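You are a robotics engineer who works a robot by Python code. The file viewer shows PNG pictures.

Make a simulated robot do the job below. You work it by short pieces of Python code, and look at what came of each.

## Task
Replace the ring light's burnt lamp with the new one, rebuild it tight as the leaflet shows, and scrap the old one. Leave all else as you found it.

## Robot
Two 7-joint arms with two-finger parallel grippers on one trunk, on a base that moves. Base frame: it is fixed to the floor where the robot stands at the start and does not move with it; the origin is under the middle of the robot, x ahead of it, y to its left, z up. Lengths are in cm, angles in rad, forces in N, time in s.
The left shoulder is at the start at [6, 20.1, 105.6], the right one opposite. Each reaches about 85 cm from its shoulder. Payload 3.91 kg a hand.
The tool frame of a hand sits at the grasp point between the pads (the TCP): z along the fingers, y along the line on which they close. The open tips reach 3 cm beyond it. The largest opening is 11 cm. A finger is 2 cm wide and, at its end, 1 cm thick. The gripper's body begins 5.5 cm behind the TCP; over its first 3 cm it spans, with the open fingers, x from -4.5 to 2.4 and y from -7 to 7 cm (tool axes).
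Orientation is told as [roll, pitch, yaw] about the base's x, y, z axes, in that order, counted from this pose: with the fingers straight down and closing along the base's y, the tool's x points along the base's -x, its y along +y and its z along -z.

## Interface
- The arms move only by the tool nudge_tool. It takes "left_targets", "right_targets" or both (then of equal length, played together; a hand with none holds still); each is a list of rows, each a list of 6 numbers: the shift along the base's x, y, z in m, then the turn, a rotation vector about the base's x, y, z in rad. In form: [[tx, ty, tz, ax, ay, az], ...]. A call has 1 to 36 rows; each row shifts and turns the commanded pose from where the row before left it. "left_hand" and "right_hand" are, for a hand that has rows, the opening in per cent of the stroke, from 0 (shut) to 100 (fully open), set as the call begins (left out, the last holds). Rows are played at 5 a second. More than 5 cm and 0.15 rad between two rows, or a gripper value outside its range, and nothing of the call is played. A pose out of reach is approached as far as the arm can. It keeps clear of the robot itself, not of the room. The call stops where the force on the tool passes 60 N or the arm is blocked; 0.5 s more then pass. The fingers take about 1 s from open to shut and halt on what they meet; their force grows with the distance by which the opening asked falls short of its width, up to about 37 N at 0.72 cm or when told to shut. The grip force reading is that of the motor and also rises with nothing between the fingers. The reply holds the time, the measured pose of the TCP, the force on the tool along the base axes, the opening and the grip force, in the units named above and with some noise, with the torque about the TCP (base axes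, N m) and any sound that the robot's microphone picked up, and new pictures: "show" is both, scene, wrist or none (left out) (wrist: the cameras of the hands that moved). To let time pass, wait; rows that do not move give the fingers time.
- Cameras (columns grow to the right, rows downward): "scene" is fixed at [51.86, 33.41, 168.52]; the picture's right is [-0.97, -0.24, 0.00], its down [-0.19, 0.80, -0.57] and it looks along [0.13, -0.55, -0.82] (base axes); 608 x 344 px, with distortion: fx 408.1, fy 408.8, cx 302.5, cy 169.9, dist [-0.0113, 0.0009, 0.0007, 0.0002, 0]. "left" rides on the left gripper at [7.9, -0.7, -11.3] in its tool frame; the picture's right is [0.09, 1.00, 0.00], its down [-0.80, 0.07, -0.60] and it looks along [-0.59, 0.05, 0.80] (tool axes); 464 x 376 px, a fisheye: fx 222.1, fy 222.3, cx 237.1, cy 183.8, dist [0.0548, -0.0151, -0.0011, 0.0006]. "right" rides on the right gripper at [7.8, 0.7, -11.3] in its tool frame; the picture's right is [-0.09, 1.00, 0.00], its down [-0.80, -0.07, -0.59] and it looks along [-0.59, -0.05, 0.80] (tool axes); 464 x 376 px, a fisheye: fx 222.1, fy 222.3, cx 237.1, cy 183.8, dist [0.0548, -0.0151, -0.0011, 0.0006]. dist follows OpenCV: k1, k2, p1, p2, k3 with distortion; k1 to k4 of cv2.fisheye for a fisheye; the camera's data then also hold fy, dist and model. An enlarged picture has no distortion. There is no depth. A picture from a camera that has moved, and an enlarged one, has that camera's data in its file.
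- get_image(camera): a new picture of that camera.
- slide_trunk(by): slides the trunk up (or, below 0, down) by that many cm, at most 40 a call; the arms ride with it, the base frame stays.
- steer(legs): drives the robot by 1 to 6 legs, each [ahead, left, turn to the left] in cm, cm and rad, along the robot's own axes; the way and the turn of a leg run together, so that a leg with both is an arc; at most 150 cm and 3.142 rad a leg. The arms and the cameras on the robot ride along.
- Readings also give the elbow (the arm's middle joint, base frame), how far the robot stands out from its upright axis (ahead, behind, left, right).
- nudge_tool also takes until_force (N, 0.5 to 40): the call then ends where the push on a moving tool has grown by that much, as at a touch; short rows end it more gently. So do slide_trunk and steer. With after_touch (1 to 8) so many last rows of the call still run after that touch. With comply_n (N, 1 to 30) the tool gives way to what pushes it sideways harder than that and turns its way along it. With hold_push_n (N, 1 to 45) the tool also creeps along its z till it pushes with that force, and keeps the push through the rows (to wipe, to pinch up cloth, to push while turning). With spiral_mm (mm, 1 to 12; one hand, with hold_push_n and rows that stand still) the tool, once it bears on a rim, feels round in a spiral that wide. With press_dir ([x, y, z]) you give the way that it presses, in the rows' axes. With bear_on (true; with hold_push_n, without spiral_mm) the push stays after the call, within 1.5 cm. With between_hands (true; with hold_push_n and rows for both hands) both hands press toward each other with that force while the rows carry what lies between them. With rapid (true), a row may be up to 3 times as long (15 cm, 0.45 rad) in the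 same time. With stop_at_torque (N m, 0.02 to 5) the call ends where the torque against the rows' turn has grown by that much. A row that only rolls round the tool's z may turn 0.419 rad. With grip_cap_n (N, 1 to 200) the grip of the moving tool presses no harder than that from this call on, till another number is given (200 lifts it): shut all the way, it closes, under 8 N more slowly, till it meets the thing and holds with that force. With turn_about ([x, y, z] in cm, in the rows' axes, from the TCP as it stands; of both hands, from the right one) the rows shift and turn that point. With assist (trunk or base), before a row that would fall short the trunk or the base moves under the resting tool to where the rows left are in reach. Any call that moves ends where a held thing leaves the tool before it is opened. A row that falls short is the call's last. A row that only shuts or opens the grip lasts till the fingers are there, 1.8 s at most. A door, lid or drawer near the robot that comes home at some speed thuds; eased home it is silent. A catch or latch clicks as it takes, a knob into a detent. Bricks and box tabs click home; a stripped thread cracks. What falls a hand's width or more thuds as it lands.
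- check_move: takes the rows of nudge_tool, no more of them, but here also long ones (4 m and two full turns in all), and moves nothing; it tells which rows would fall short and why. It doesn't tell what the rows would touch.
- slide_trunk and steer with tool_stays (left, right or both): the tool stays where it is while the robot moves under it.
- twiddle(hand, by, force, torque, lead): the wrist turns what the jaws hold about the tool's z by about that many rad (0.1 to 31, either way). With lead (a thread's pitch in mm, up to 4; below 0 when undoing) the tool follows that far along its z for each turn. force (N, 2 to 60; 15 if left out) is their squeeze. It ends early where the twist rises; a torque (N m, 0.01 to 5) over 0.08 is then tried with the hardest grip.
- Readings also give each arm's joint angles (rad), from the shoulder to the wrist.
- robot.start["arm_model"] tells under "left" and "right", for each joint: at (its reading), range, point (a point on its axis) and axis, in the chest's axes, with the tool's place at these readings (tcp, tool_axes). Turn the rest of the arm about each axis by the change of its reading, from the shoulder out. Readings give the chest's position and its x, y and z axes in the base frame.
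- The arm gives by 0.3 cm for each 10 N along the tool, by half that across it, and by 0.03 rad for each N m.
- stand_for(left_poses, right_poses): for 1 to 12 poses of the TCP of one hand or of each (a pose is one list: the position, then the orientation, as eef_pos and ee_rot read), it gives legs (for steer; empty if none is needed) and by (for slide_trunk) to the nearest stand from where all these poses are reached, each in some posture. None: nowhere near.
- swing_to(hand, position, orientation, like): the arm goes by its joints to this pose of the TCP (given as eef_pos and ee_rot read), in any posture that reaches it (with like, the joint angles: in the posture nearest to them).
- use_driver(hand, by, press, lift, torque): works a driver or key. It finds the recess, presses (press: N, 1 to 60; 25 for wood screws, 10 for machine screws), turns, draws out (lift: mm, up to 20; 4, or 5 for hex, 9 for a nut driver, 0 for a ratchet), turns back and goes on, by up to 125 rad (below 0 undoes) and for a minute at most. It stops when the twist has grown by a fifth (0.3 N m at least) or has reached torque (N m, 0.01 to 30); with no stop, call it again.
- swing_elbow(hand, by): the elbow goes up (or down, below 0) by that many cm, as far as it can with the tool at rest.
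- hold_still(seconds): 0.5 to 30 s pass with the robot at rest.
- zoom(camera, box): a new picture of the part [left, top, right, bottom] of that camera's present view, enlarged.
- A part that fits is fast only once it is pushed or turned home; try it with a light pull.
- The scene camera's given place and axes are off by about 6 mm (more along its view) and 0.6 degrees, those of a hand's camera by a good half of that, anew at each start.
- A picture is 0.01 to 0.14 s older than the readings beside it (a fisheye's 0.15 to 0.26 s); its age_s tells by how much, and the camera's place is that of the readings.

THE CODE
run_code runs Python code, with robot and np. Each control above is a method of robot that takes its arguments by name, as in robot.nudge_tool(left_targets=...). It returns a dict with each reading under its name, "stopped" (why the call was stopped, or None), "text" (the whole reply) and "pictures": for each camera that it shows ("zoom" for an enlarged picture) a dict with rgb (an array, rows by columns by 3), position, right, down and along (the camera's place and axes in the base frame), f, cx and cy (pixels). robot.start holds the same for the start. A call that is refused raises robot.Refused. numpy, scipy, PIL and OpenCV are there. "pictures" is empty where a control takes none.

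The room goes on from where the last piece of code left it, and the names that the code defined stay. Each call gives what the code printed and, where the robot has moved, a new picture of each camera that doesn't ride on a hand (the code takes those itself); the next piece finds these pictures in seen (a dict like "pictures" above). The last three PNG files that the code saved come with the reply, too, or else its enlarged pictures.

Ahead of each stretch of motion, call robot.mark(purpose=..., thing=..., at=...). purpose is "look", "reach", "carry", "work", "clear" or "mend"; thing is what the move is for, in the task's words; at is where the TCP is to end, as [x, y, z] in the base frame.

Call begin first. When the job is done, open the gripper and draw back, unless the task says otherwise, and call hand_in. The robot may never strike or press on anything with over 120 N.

Request:
begin()

```text
The code runs in /workdir/runs/start0.
time: 0.0
left_eef_pos: [44.15, 5.98, 112.16]
left_ee_rot: [-0.001, -0.001, 0.001]
left_contact_force: [-0.5, -0.2, -0.8]
left_wrist_torque: [-0.01, 0.03, 0.02]
left_width: 11.0
left_grasp_force: 0.0
left_joint angles: [-0.531, 0.443, 0.007, 1.445, -0.305, 1.443, 0.606]
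left_elbow: [18.45, 23.78, 136.69]
right_eef_pos: [39.83, -32.16, 117.01]
right_ee_rot: [0.001, 0.0, 0.001]
right_contact_force: [0.1, 0.2, 0.3]
right_wrist_torque: [0.01, 0.03, 0.01]
right_width: 11.02
right_grasp_force: 0.0
right_joint angles: [0.695, 0.096, 0.759, 1.485, -0.415, 1.604, 0.052]
right_elbow: [8.59, -33.7, 136.33]
trunk travel left (down, up): [-50.0, 9.0]
robot x, y, heading: [0.3, 0.28, 0.003]
stands out: [49.4, 28.7, 30.8, 40.1]
chest position: [0.14, -0.09, 105.64]
chest axes: [[1.0, 0.0, -0.0015], [0.0, 1.0, 0.0006], [0.0015, -0.0006, 1.0]]
at 0 s; pictures: scene
```

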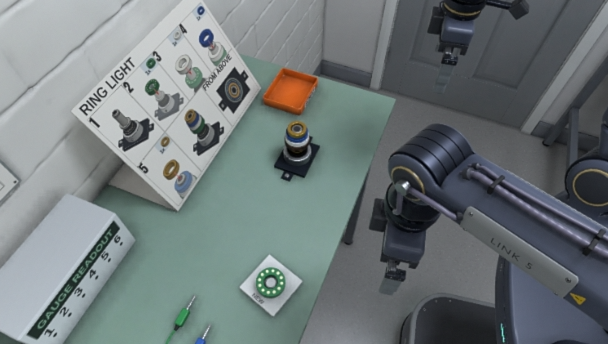

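```python
from PIL import Image
import cv2
def save(p,name,scale=1):
    im=Image.fromarray(p['rgb'])
    if scale!=1: im=im.resize((int(im.width*scale),int(im.height*scale)),Image.LANCZOS)
    im.save(name)
print(robot.start.keys())
print({k:v for k,v in robot.start['pictures']['scene'].items() if k!='rgb'})
z=robot.zoom(camera='scene',box=[60,0,270,215]);save(z['pictures']['zoom'],'a.png')
print(z['text'], z['pictures']['zoom']['rgb'].shape)
z=robot.zoom(camera='scene',box=[260,105,340,190]);save(z['pictures']['zoom'],'b.png')
z=robot.zoom(camera='scene',box=[230,245,315,325]);save(z['pictures']['zoom'],'c.png')
```

```text
dict_keys(['stopped', 'text', 'time', 'left_eef_pos', 'left_ee_rot', 'left_contact_force', 'left_wrist_torque', 'left_width', 'left_grasp_force', 'left_joint angles', 'left_elbow', 'right_eef_pos', 'right_ee_rot', 'right_contact_force', 'right_wrist_torque', 'right_width', 'right_grasp_force', 'right_joint angles', 'right_elbow', 'trunk travel left (down, up)', 'robot x, y, heading', 'stands out', 'chest position', 'chest axes', 'pictures', 'arm_model'])
{'position': array([ 51.86,  33.41, 168.52]), 'right': array([-0.9715, -0.2369,  0.    ]), 'down': array([-0.1948,  0.7987, -0.5694]), 'along': array([ 0.1349, -0.5532, -0.8221]), 'f': 408.1, 'cx': 302.5, 'cy': 169.9, 'fy': 408.8, 'dist': array([-0.0113,  0.0009,  0.0007,  0.0002,  0.    ]), 'model': 'radial', 'age_s': 0.016}
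1.60 times; it has an f, cx and cy of its own (346, 608, 3)
at 0 s; pictures: a.png, b.png, c.png
```

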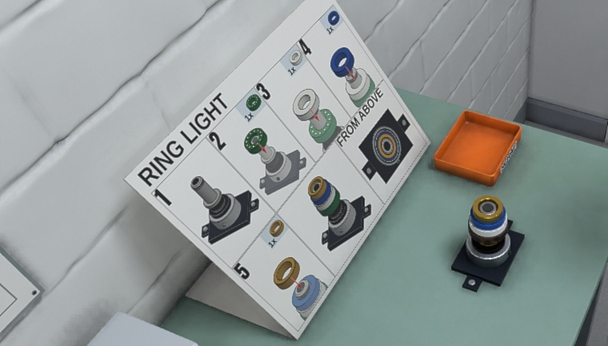

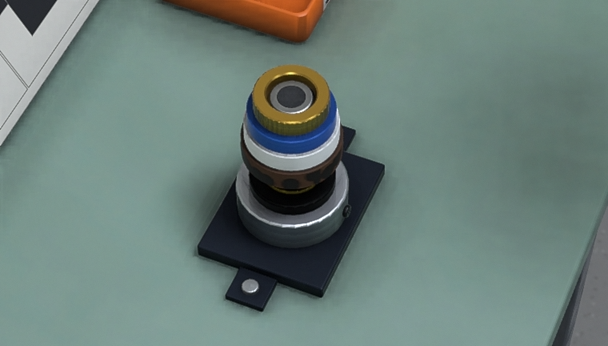

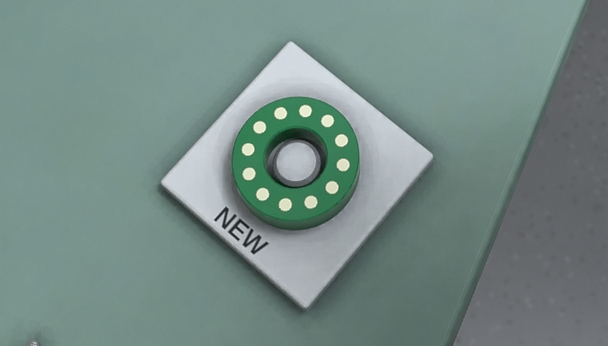

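```python
z=robot.zoom(camera='scene',box=[70,50,190,150]);save(z['pictures']['zoom'],'a.png',1.6)
z=robot.zoom(camera='scene',box=[150,0,260,100]);save(z['pictures']['zoom'],'b.png',1.6)
z=robot.zoom(camera='scene',box=[130,100,240,210]);save(z['pictures']['zoom'],'c.png',1.6)
```

```text
at 0 s; pictures: a.png, b.png, c.png
```

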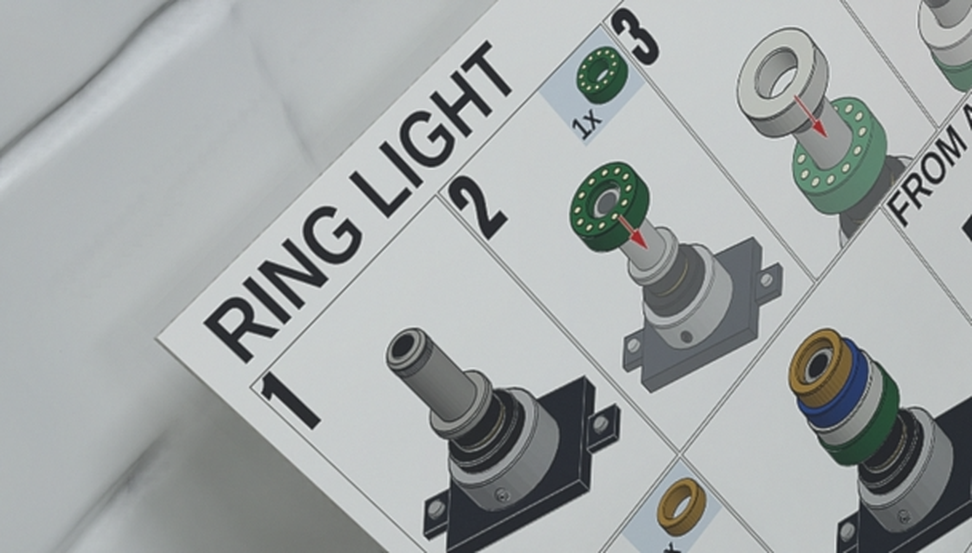

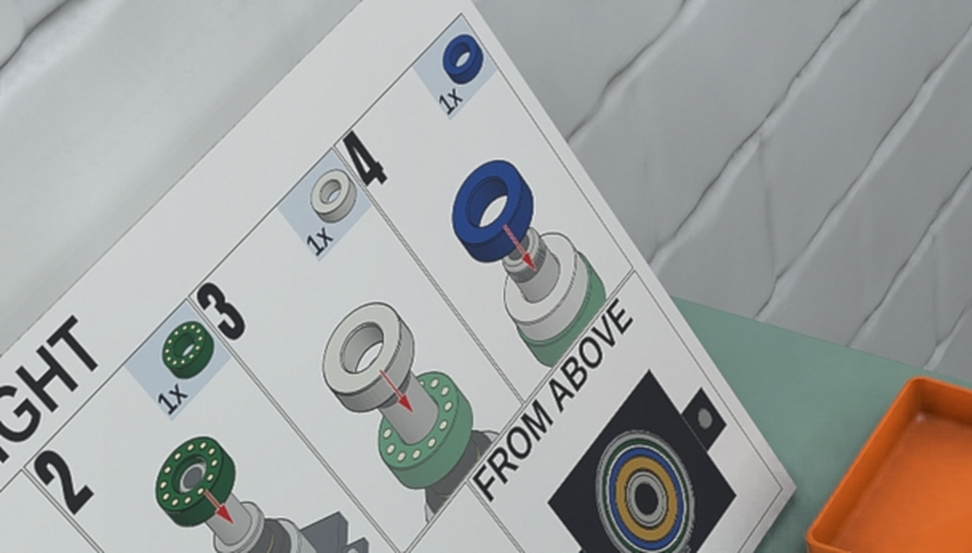

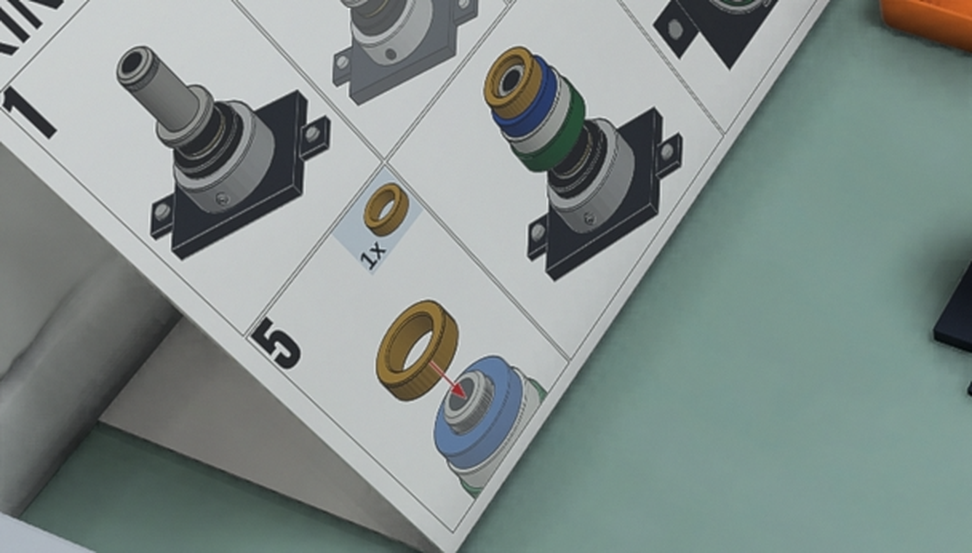

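```python
l=robot.get_image(camera='left');save(l['pictures']['left'],'a.png',2)
r=robot.get_image(camera='right');save(r['pictures']['right'],'b.png',2)
z=robot.zoom(camera='scene',box=[250,55,335,125]);save(z['pictures']['zoom'],'c.png',1.3)
for p in (l['pictures']['left'],r['pictures']['right']): print({k:v for k,v in p.items() if k!='rgb'})
print(robot.start['arm_model'])
```

```text
{'position': array([ 36.28,   5.36, 123.47]), 'right': array([-0.0875,  0.9962,  0.0012]), 'down': array([0.8021, 0.0696, 0.5932]), 'along': array([ 0.5909,  0.0528, -0.8051]), 'f': 222.1, 'cx': 237.1, 'cy': 183.8, 'fy': 222.3, 'dist': array([ 0.0548, -0.0151, -0.0011,  0.0006]), 'model': 'fisheye', 'age_s': 0.189}
{'position': array([ 31.98, -31.27, 128.19]), 'right': array([0.088 , 0.9962, 0.0025]), 'down': array([ 0.8013, -0.0723,  0.5939]), 'along': array([ 0.5918, -0.0503, -0.8045]), 'f': 222.1, 'cx': 237.1, 'cy': 183.8, 'fy': 222.3, 'dist': array([ 0.0548, -0.0151, -0.0011,  0.0006]), 'model': 'fisheye', 'age_s': 0.188}
{'left': {'at': [-0.53128, 0.44419, 0.00646, 1.44443, -0.30456, 1.44356, 0.60528], 'range': [[-2.25147, 2.25147], [-1.46608, 2.05949], [-2.56563, 2.56563], [0.03491, 2.6529], [-2.86234, 2.86234], [-2.00713, 2.00713], [-3.00197, 3.00197]], 'point': [[5.86, 14.68, -15.1], [5.84, 20.21, 0.02], [9.58, 21.28, 9.38], [18.31, 23.78, 31.23], [26.46, 18.14, 29.98], [43.77, 6.17, 27.33], [43.79, 6.16, 20.33]], 'axis': [[-0.0014, 0.3435, 0.9392], [0.5071, 0.8097, -0.2954], [-0.3691, -0.1057, -0.9234], [0.512, 0.806, -0.2969], [-0.816, 0.5644, 0.1249], [0.5689, 0.8224, 0.0007], [-0.002, 0.0006, 1.0]], 'slides': [False, False, False, False, False, False, False], 'tcp': [43.81, 6.16, 6.83], 'tool_axes': [[-1.0, -0.0001, -0.002], [-0.0001, 1.0, -0.0006], [0.002, -0.0006, -1.0]]},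 'right': {'at': [0.69464, 0.09669, 0.75869, 1.48597, -0.41539, 1.60431, 0.05271], 'range': [[-2.25147, 2.25147], [-1.46608, 2.05949], [-2.56563, 2.56563], [0.03491, 2.6529], [-2.86234, 2.86234], [-2.00713, 2.00713], [-3.00197, 3.00197]], 'point': [[5.86, -14.57, -15.08], [5.84, -20.08, 0.04], [6.58, -24.12, 9.31], [8.3, -33.56, 30.94], [18.26, -33.04, 31.3], [39.44, -31.93, 32.06], [39.45, -31.93, 25.06]], 'axis': [[0.0014, 0.3423, -0.9396], [0.6398, 0.7218, 0.264], [0.0728, -0.3988, 0.9141], [-0.0621, 0.913, 0.4033], [0.998, 0.052, 0.0358], [-0.052, 0.9986, -0.0001], [0.0023, 0.0, -1.0]], 'slides': [False, False, False, False, False, False, False], 'tcp': [39.49, -31.93, 11.56], 'tool_axes': [[-1.0, 0.0006, -0.0023], [0.0006, 1.0, 0.0], [0.0023, 0.0, -1.0]]}}
at 0 s; pictures: a.png, b.png, c.png
```

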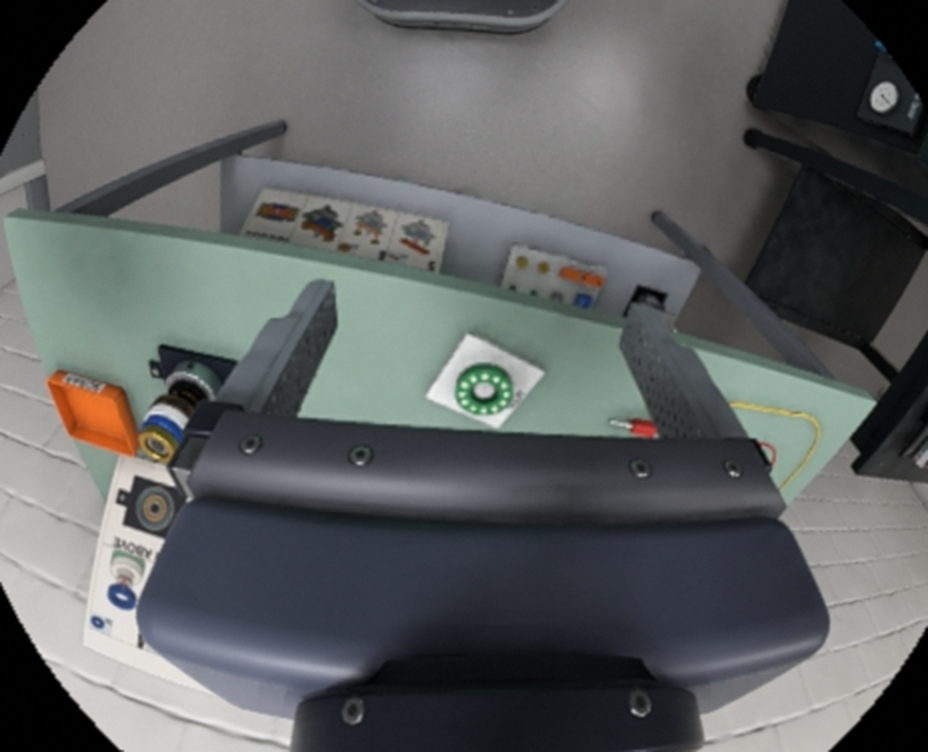

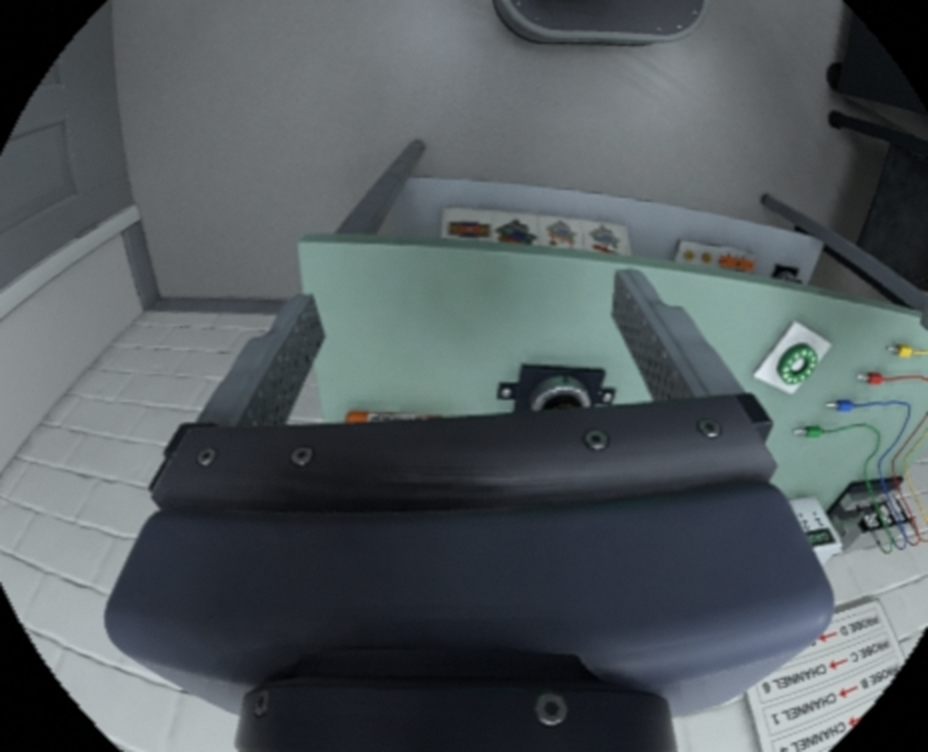

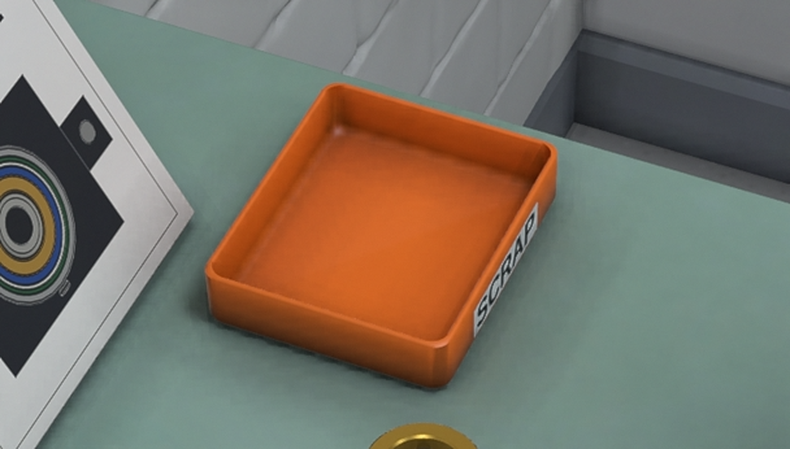

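```python
def ray(p,u,v):
    fx=p['f'];fy=p.get('fy',fx);
    model=p.get('model',None)
    K=np.array([[fx,0,p['cx']],[0,fy,p['cy']],[0,0,1.]])
    pt=np.array([[[u,v]]],float)
    if model=='fisheye':
        xd=(u-p['cx'])/fx; yd=(v-p['cy'])/fy; td=np.hypot(xd,yd); k=p['dist']; t=td
        for _ in range(20):
            t=td/(1+k[0]*t**2+k[1]*t**4+k[2]*t**6+k[3]*t**8)
        s=np.sin(t)/max(td,1e-9); c=np.array([xd*s,yd*s,np.cos(t)])
    elif model=='radial':
        x,y=cv2.undistortPoints(pt,K,np.array(p['dist']))[0,0]; c=np.array([x,y,1])
    else:
        c=np.array([(u-p['cx'])/fx,(v-p['cy'])/fy,1])
    d=c[0]*np.array(p['right'])+c[1]*np.array(p['down'])+c[2]*np.array(p['along'])
    return np.array(p['position'],float),d/np.linalg.norm(d)
def proj(p,X):
    X=np.atleast_2d(np.array(X,float))-p['position']
    c=np.stack([X@p['right'],X@p['down'],X@p['along']],1)
    fx=p['f'];fy=p.get('fy',fx);model=p.get('model',None)
    if model=='fisheye':
        r=np.hypot(c[:,0],c[:,1]);t=np.arctan2(r,c[:,2]);k=p['dist']
        td=t*(1+k[0]*t**2+k[1]*t**4+k[2]*t**6+k[3]*t**8)
        x=c[:,0]/np.maximum(r,1e-9)*td;y=c[:,1]/np.maximum(r,1e-9)*td
    else:
        x=c[:,0]/c[:,2];y=c[:,1]/c[:,2]
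        if model=='radial':
            k=p['dist'];r2=x*x+y*y;f=1+k[0]*r2+k[1]*r2**2+k[4]*r2**3
            x,y=x*f+2*k[2]*x*y+k[3]*(r2+2*x*x),y*f+k[2]*(r2+2*y*y)+2*k[3]*x*y
    return np.stack([fx*x+p['cx'],fy*y+p['cy']],1)
def tri(rays):
    A=np.zeros((3,3));b=np.zeros(3)
    for o,d in rays:
        M=np.eye(3)-np.outer(d,d);A+=M;b+=M@o
    X=np.linalg.solve(A,b)
    return X,[round(float(np.linalg.norm(np.cross(X-o,d))),2) for o,d in rays]
def onz(r,z):
    o,d=r;return o+d*(z-o[2])/d[2]
def meta(p): return {k:v for k,v in p.items() if k!='rgb'}
def zoom(cam,box,name=None,scale=1):
    p=robot.zoom(camera=cam,box=[int(b) for b in box])['pictures']['zoom']
    if name: save(p,name,scale)
    return p
np.set_printoptions(precision=2,suppress=True)
ZL1=zoom('left',[50,160,140,240],'a.png',2)
ZL2=zoom('left',[205,160,280,220],'b.png',2)
ZR1=zoom('right',[240,165,320,215],'c.png',2)
for p in (ZL1,ZL2,ZR1): print(meta(p),p['rgb'].shape)
```

```text
{'position': array([ 36.28,   5.36, 123.47]), 'right': array([-0.09,  1.  ,  0.  ]), 'down': array([0.8 , 0.07, 0.59]), 'along': array([ 0.59,  0.05, -0.81]), 'f': 732.8, 'cx': 802.9, 'cy': 161.3, 'age_s': 0.189} (464, 464, 3)
{'position': array([ 36.28,   5.36, 123.47]), 'right': array([-0.09,  1.  ,  0.  ]), 'down': array([0.8 , 0.07, 0.59]), 'along': array([ 0.59,  0.05, -0.81]), 'f': 1350.1, 'cx': 197.9, 'cy': 193.0, 'age_s': 0.189} (464, 464, 3)
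{'position': array([ 31.98, -31.27, 128.19]), 'right': array([0.09, 1.  , 0.  ]), 'down': array([ 0.8 , -0.07,  0.59]), 'along': array([ 0.59, -0.05, -0.8 ]), 'f': 1227.2, 'cx': -16.1, 'cy': 195.8, 'age_s': 0.188} (464, 464, 3)
at 0 s; pictures: a.png, b.png, c.png
```

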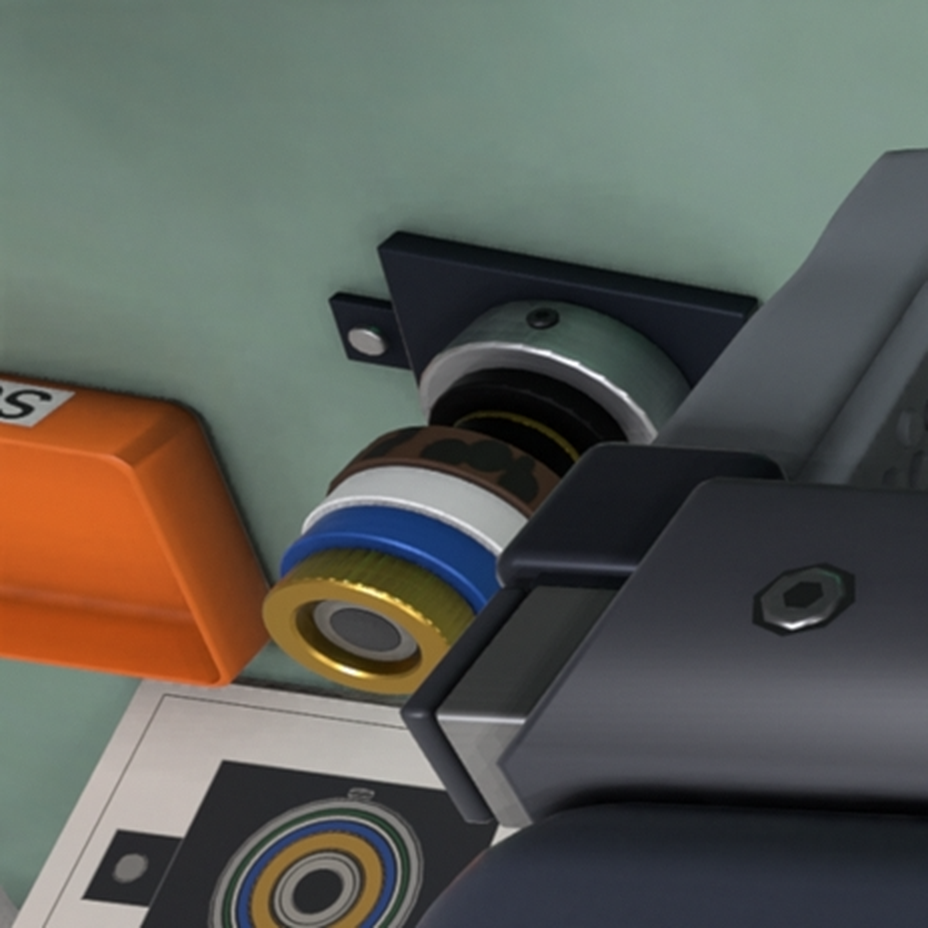

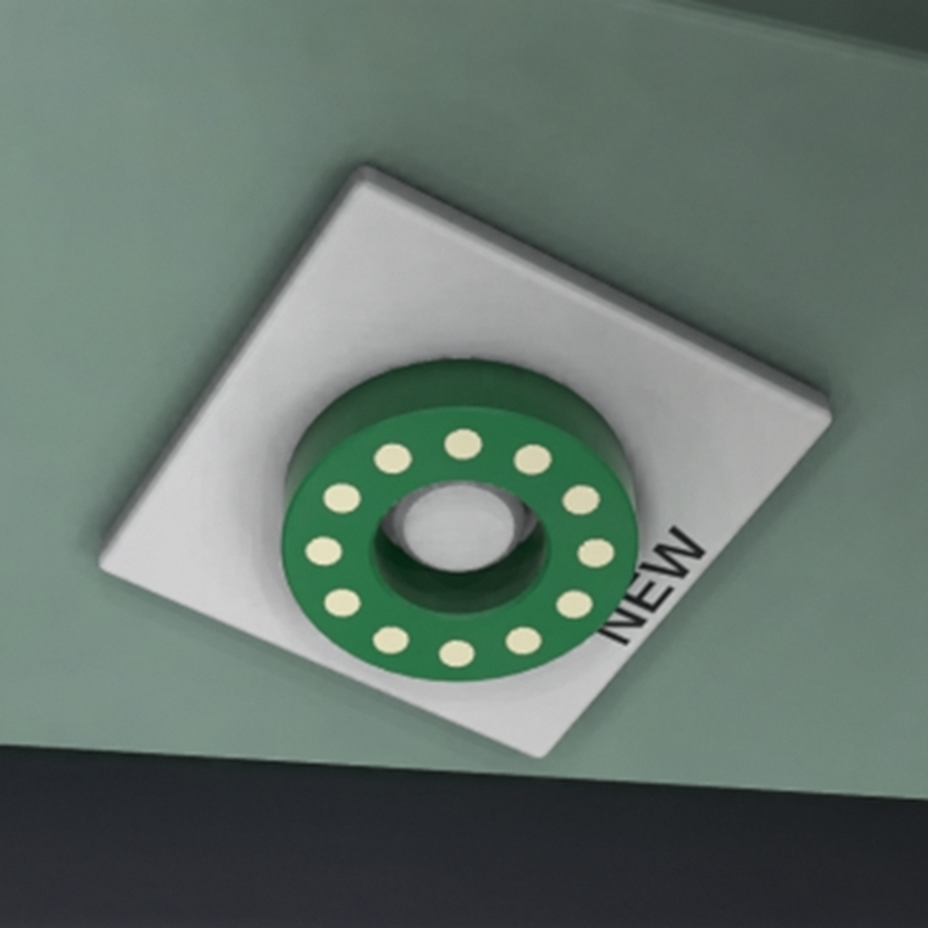

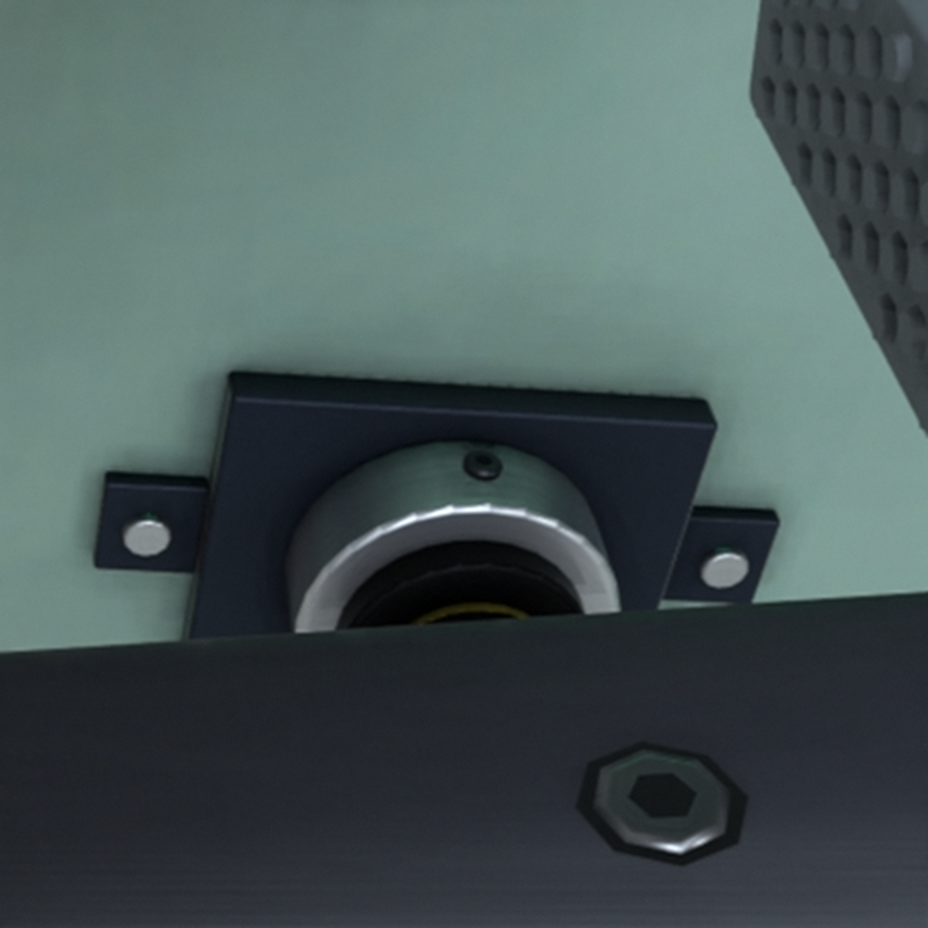

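```python
ZS1=zoom('scene',[260,105,340,190]);ZS2=zoom('scene',[230,245,315,325]);ZS3=zoom('scene',[250,55,335,125])
def R2(p,u,v,s=2): return ray(p,(u+.5)/s-.5,(v+.5)/s-.5)
print('screw near(+y)',tri([ray(ZS1,250,286),R2(ZR1,724,569)]))
print('screw far',tri([R2(ZL1,366,341),R2(ZR1,146,538)]))
print('nut top',tri([ray(ZS1,291,92),R2(ZL1,357,633)]))
print('shaft top',tri([ray(ZS1,291,97),R2(ZL1,362,629)]))
print('plate corner -x -y',tri([ray(ZS1,384,166),R2(ZL1,379,250),R2(ZR1,234,396)]))
print('plate corner -x +y',tri([ray(ZS1,323,289),R2(ZR1,716,425)]))
print('new lamp top',tri([ray(ZS2,295,158),R2(ZL2,460,546)]))
print('new peg top',tri([ray(ZS2,296,161),R2(ZL2,459,528)]))
for a,b in [((291,42),(104,565)),((433,155),(366,180)),((305,308),(830,417)),((162,184),(541,756))]:
    print(tri([ray(ZS2,*a),R2(ZL2,*b)]))
ZS4=zoom('scene',[272,112,322,172],'a.png',2)
print(meta(ZS4))
```

```text
screw near(+y) (array([ 68.08, -18.11,  88.  ]), [0.31, 0.31])
screw far (array([ 66.64, -30.33,  87.22]), [0.2, 0.2])
nut top (array([ 67.43, -24.25,  98.25]), [0.45, 0.45])
shaft top (array([ 67.36, -24.08,  98.15]), [0.38, 0.38])
plate corner -x -y (array([ 62.63, -28.42,  87.89]), [0.44, 0.42, 0.34])
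plate corner -x +y (array([ 63.86, -18.73,  88.3 ]), [0.3, 0.3])
new lamp top (array([64.28,  8.48, 90.05]), [0.49, 0.49])
new peg top (array([64.26,  8.47, 89.62]), [0.49, 0.49])
(array([66.33,  2.64, 88.68]), [0.5, 0.5])
(array([58.28,  6.45, 88.82]), [0.52, 0.52])
(array([62.15, 14.37, 88.72]), [0.44, 0.44])
(array([70.13, 10.6 , 88.64]), [0.44, 0.44])
{'position': array([ 51.86,  33.41, 168.52]), 'right': array([-0.97, -0.24,  0.  ]), 'down': array([-0.19,  0.8 , -0.57]), 'along': array([ 0.13, -0.55, -0.82]), 'f': 2350.8, 'cx': 335.4, 'cy': 333.3, 'age_s': 0.016}
at 0 s; pictures: a.png
```

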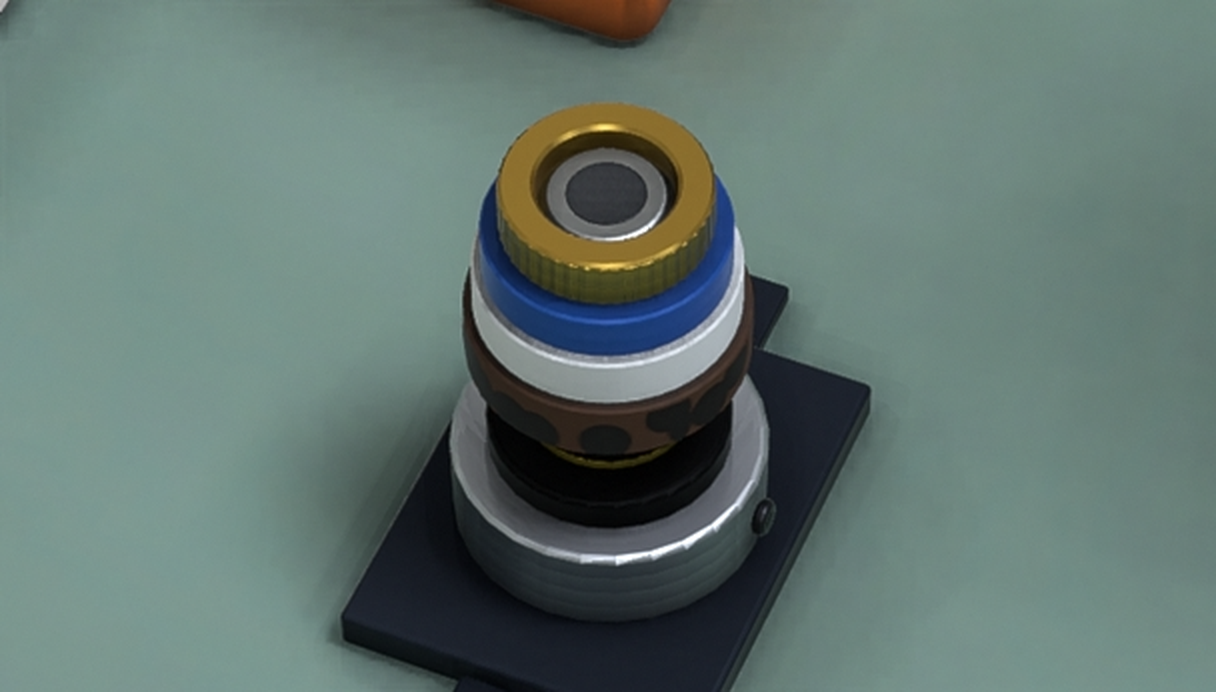

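```python
S0=robot.start['pictures']['scene'];L0=l['pictures']['left'];R0=r['pictures']['right']
zt=87.8
for uv in [(395,98),(297,343),(350,212),(320,76)]: print('edge',onz(ray(S0,*uv),zt))
print('corner',tri([ray(S0,395,98),R2(L0,5,218),R2(R0,299,242)]))
for uv in [(331,83),(557,146),(443,346),(206,268)]: print('tray rim',onz(R2(ZS3,*uv,s=1.3),zt+2.6))
print('tray corner',tri([R2(ZS3,443,346,s=1.3),R2(ZL1,131,466)]),tri([R2(ZS3,208,272,s=1.3),R2(ZL1,222,683)]))
for uv in [(178,210),(262,89),(110,183)]: print('leaflet foot',onz(ray(S0,*uv),zt))
for zz in (0,10,20,30): print(zz,onz(R2(L0,465,30),zz),onz(R2(R0,600,43),zz),onz(ray(S0,402,330),zz))
print(tri([R2(L0,285,127),R2(R0,420,143)]))
print(robot.stand_for(right_poses=[[67.4,-24.2,108,0,0,0],[67.4,-24.2,97,0,0,1.57],[72,-42,92,0,0,0],[60,-35,91,0,0,0]],left_poses=[[64.3,8.5,92,0,0,0],[67.4,-24.2,106,0,0,-0.6],[67.4,-24.2,97,0,0,-0.6]]))
```

```text
edge [ 46.13 -50.2   87.8 ]
edge [56.83 17.36 87.8 ]
edge [ 52.02 -12.28  87.8 ]
edge [ 67.98 -53.83  87.8 ]
corner (array([ 45.85, -50.89,  86.23]), [0.68, 0.42, 0.7])
tray rim [ 78.43 -51.76  90.4 ]
tray rim [ 67.93 -50.22  90.4 ]
tray rim [ 69.89 -37.72  90.4 ]
tray rim [ 80.49 -39.65  90.4 ]
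tray corner (array([ 70.02, -37.23,  90.25]), [0.49, 0.49]) (array([ 80.5 , -39.29,  90.05]), [0.38, 0.38])
leaflet foot [89.79 -3.59 87.8 ]
leaflet foot [ 82.59 -44.87  87.8 ]
leaflet foot [108.36  -6.51  87.8 ]
0 [23.31  1.96  0.  ] [23.01  3.07  0.  ] [ 23.05 -14.6    0.  ]
10 [24.36  2.23 10.  ] [23.71  0.39 10.  ] [ 24.76 -11.75  10.  ]
20 [25.41  2.51 20.  ] [24.41 -2.29 20.  ] [26.47 -8.9  20.  ]
30 [26.46  2.78 30.  ] [25.11 -4.96 30.  ] [28.18 -6.05 30.  ]
(array([ 49.79, -48.63,  -8.05]), [0.91, 0.91])
{'stopped': None, 'text': 'legs: [[22.5, -15.0, 0.0]]\nby: 0.0', 'legs': [[22.5, -15.0, 0.0]], 'by': 0.0, 'pictures': {}}
at 0 s; pictures: scene
```

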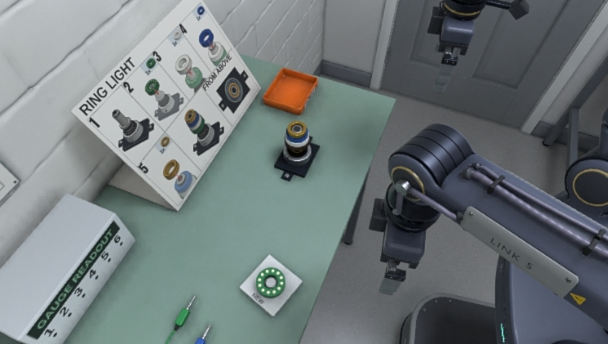

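```python
FR1=zoom('right',[105,135,185,215]);FR2=zoom('right',[290,125,370,205])
FL1=zoom('left',[110,130,190,210]);FL2=zoom('left',[295,140,375,220])
from scipy.spatial.transform import Rotation as Rot
R_down=np.diag([-1.,1,-1])
def toolR(rpy): return Rot.from_euler('xyz',rpy).as_matrix()@R_down
def draw(p,pts,scale=2,col=(255,0,0),im=None):
    if im is None: im=cv2.resize(p['rgb'],None,fx=scale,fy=scale,interpolation=cv2.INTER_CUBIC)
    for u,v in proj(p,pts):
        cv2.circle(im,(int(round(((u+.5)*scale-.5)*8)),int(round(((v+.5)*scale-.5)*8))),12,col,-1,cv2.LINE_AA,3)
    return im
st=robot.start
def fingerpts(st,h):
    P=np.array(st[h+'_eef_pos']);R=toolR(st[h+'_ee_rot']);w=st[h+'_width']/2
    pts=[[x,s*(w+t),z] for x in(-1,1) for s in(-1,1) for t,z in((0,3),(1,3),(0,0),(0,-3))]
    return P+np.array(pts)@R.T
Image.fromarray(np.hstack([draw(FR1,fingerpts(st,'right')),draw(FR2,fingerpts(st,'right'))])).save('a.png')
Image.fromarray(np.hstack([draw(FL1,fingerpts(st,'left')),draw(FL2,fingerpts(st,'left'))])).save('b.png')
```

```text
at 0 s; pictures: a.png, b.png
```

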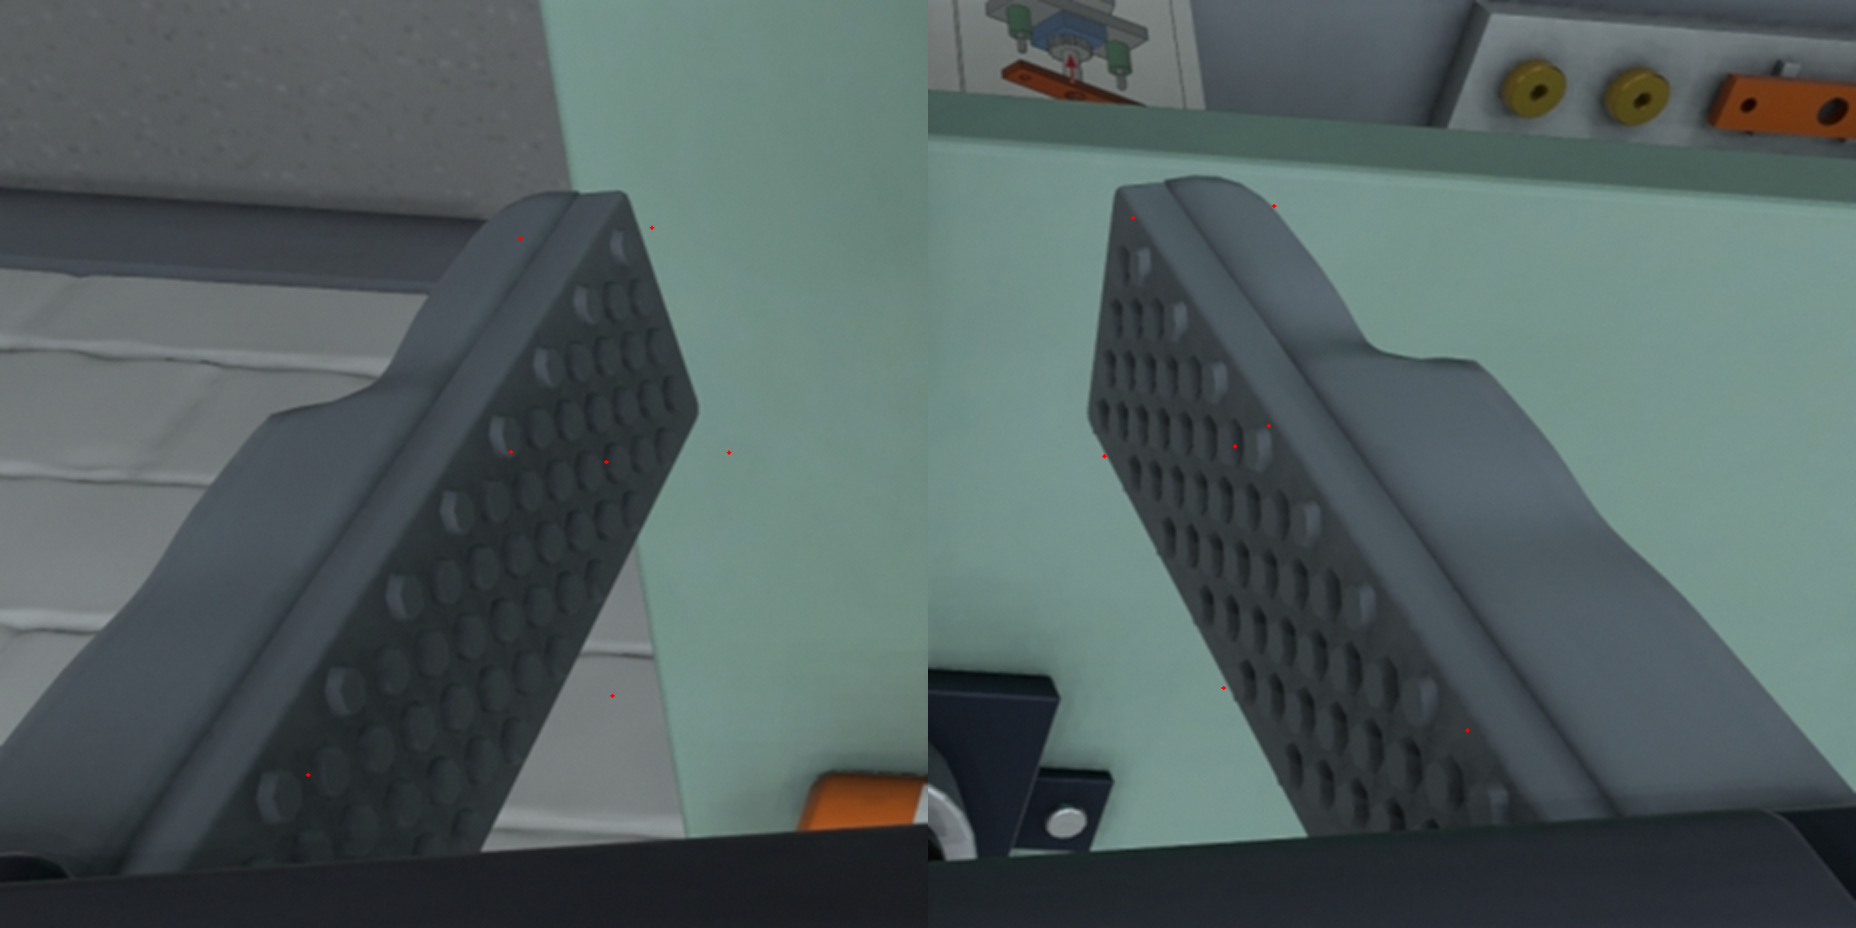

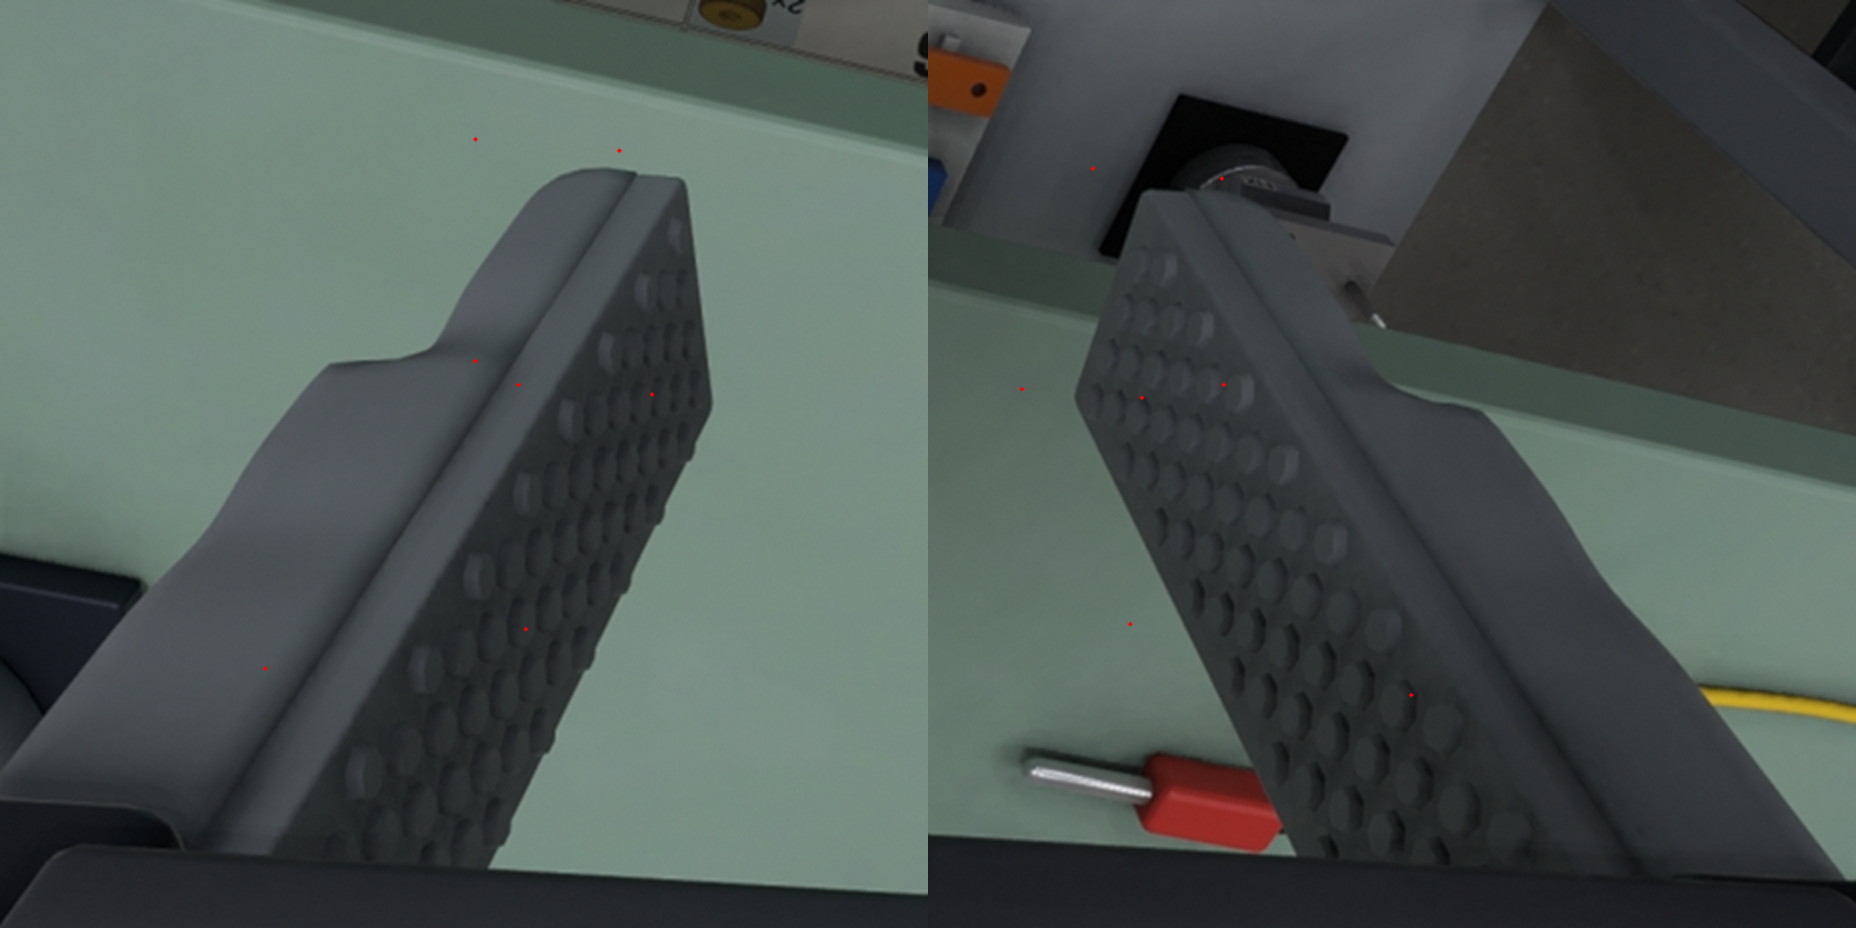

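```python
def show(r,keys=('eef_pos','ee_rot','contact_force','wrist_torque','width','grasp_force','joint angles'),hands=('left','right')):
    print('t',r.get('time'),'stopped:',r.get('stopped'))
    for h in hands: print(h,{k:r.get(h+'_'+k) for k in keys})
    extra=[ln for ln in r['text'].split('\n') if not ln.startswith(('left_','right_','time','trunk travel','robot x','stands out','chest'))]
    if extra: print(extra)
robot.mark(purpose='reach',thing='ring light',at=[59.8,-44.2,117])
rr=robot.steer(legs=[[20,-12,0]])
print(rr['text'])
st1=rr
L1=robot.get_image(camera='left')['pictures']['left'];R1=robot.get_image(camera='right')['pictures']['right']
save(L1,'a.png',2);save(R1,'b.png',2)
```

```text
time: 2.1
left_eef_pos: [64.2, -5.88, 112.22]
left_ee_rot: [0.001, 0.002, 0.003]
left_contact_force: [-0.6, -1.1, 0.5]
left_wrist_torque: [-0.03, 0.02, -0.04]
left_width: 11.0
left_grasp_force: 0.0
left_joint angles: [-0.531, 0.445, 0.007, 1.443, -0.304, 1.445, 0.604]
left_elbow: [38.78, 11.67, 136.82]
right_eef_pos: [60.15, -44.08, 116.95]
right_ee_rot: [0.002, 0.001, 0.004]
right_contact_force: [-0.4, -0.5, -0.1]
right_wrist_torque: [0.03, 0.02, -0.01]
right_width: 11.02
right_grasp_force: 0.0
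right_joint angles: [0.695, 0.098, 0.759, 1.484, -0.415, 1.607, 0.052]
right_elbow: [28.63, -45.54, 136.56]
trunk travel left (down, up): [-50.0, 9.0]
robot x, y, heading: [19.83, -12.23, 0.007]
stands out: [49.5, 28.7, 30.8, 40.1]
chest position: [20.37, -12.12, 105.59]
chest axes: [[1.0, 0.0043, -0.0019], [-0.0043, 1.0, 0.0008], [0.0019, -0.0008, 1.0]]
at 2 s; pictures: scene, a.png, b.png
```

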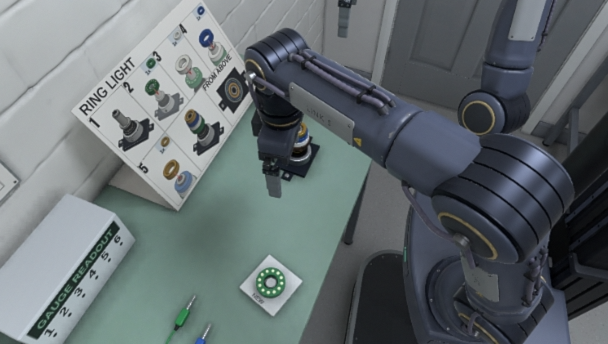

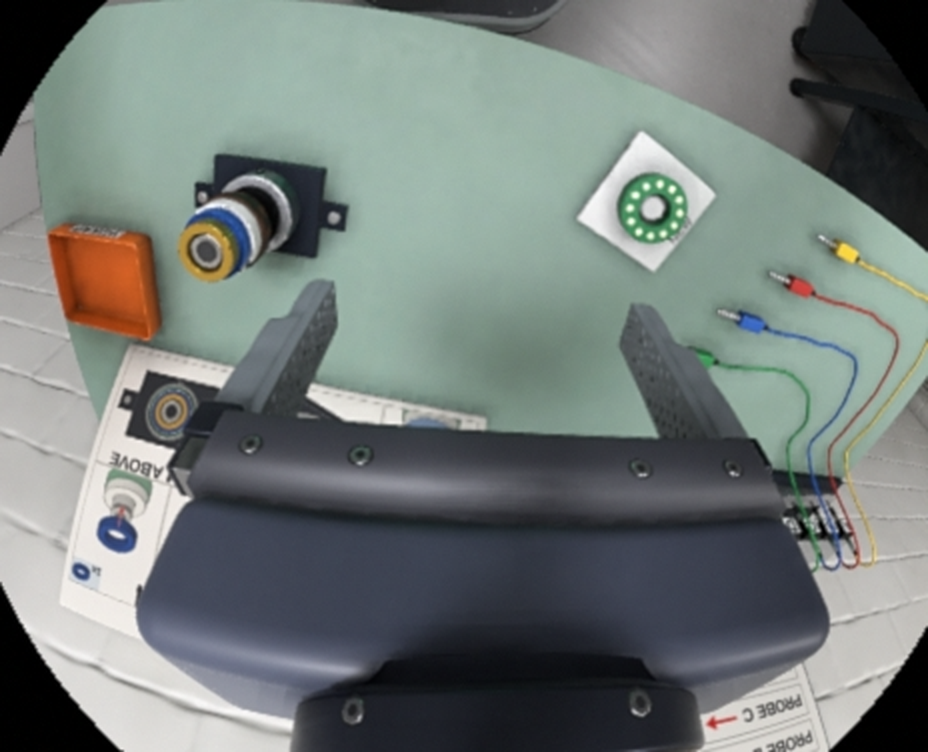

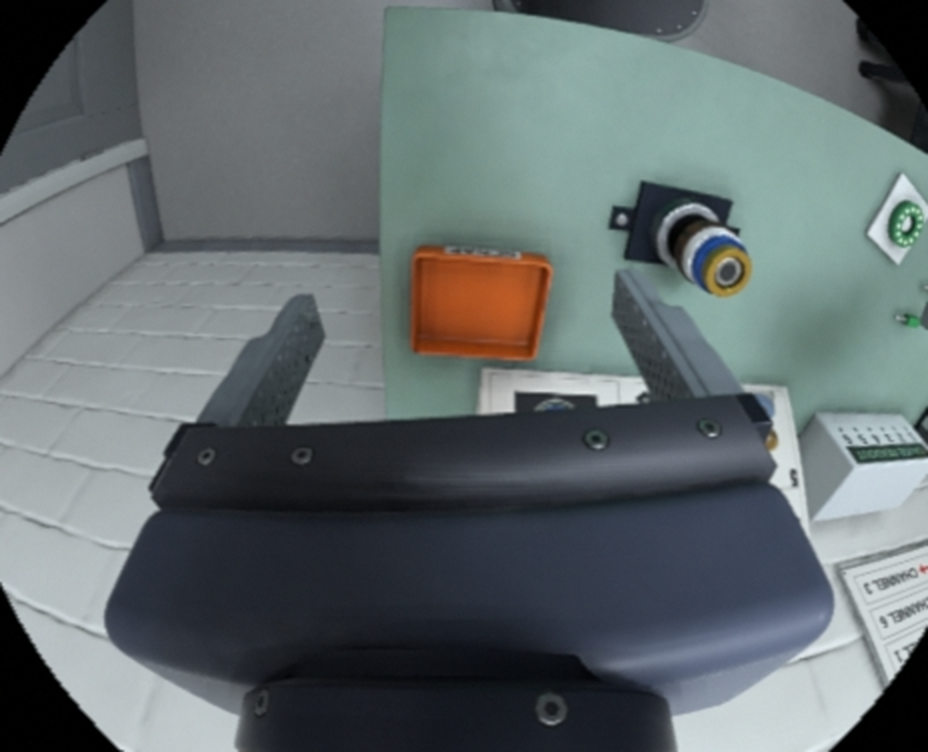

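```python
ZL3=zoom('left',[85,65,180,150],'a.png',2)
ZR2=zoom('right',[300,82,382,155],'b.png',2)
ZL4=zoom('left',[285,62,362,139],'c.png',2)
```

```text
at 2 s; pictures: a.png, b.png, c.png
```

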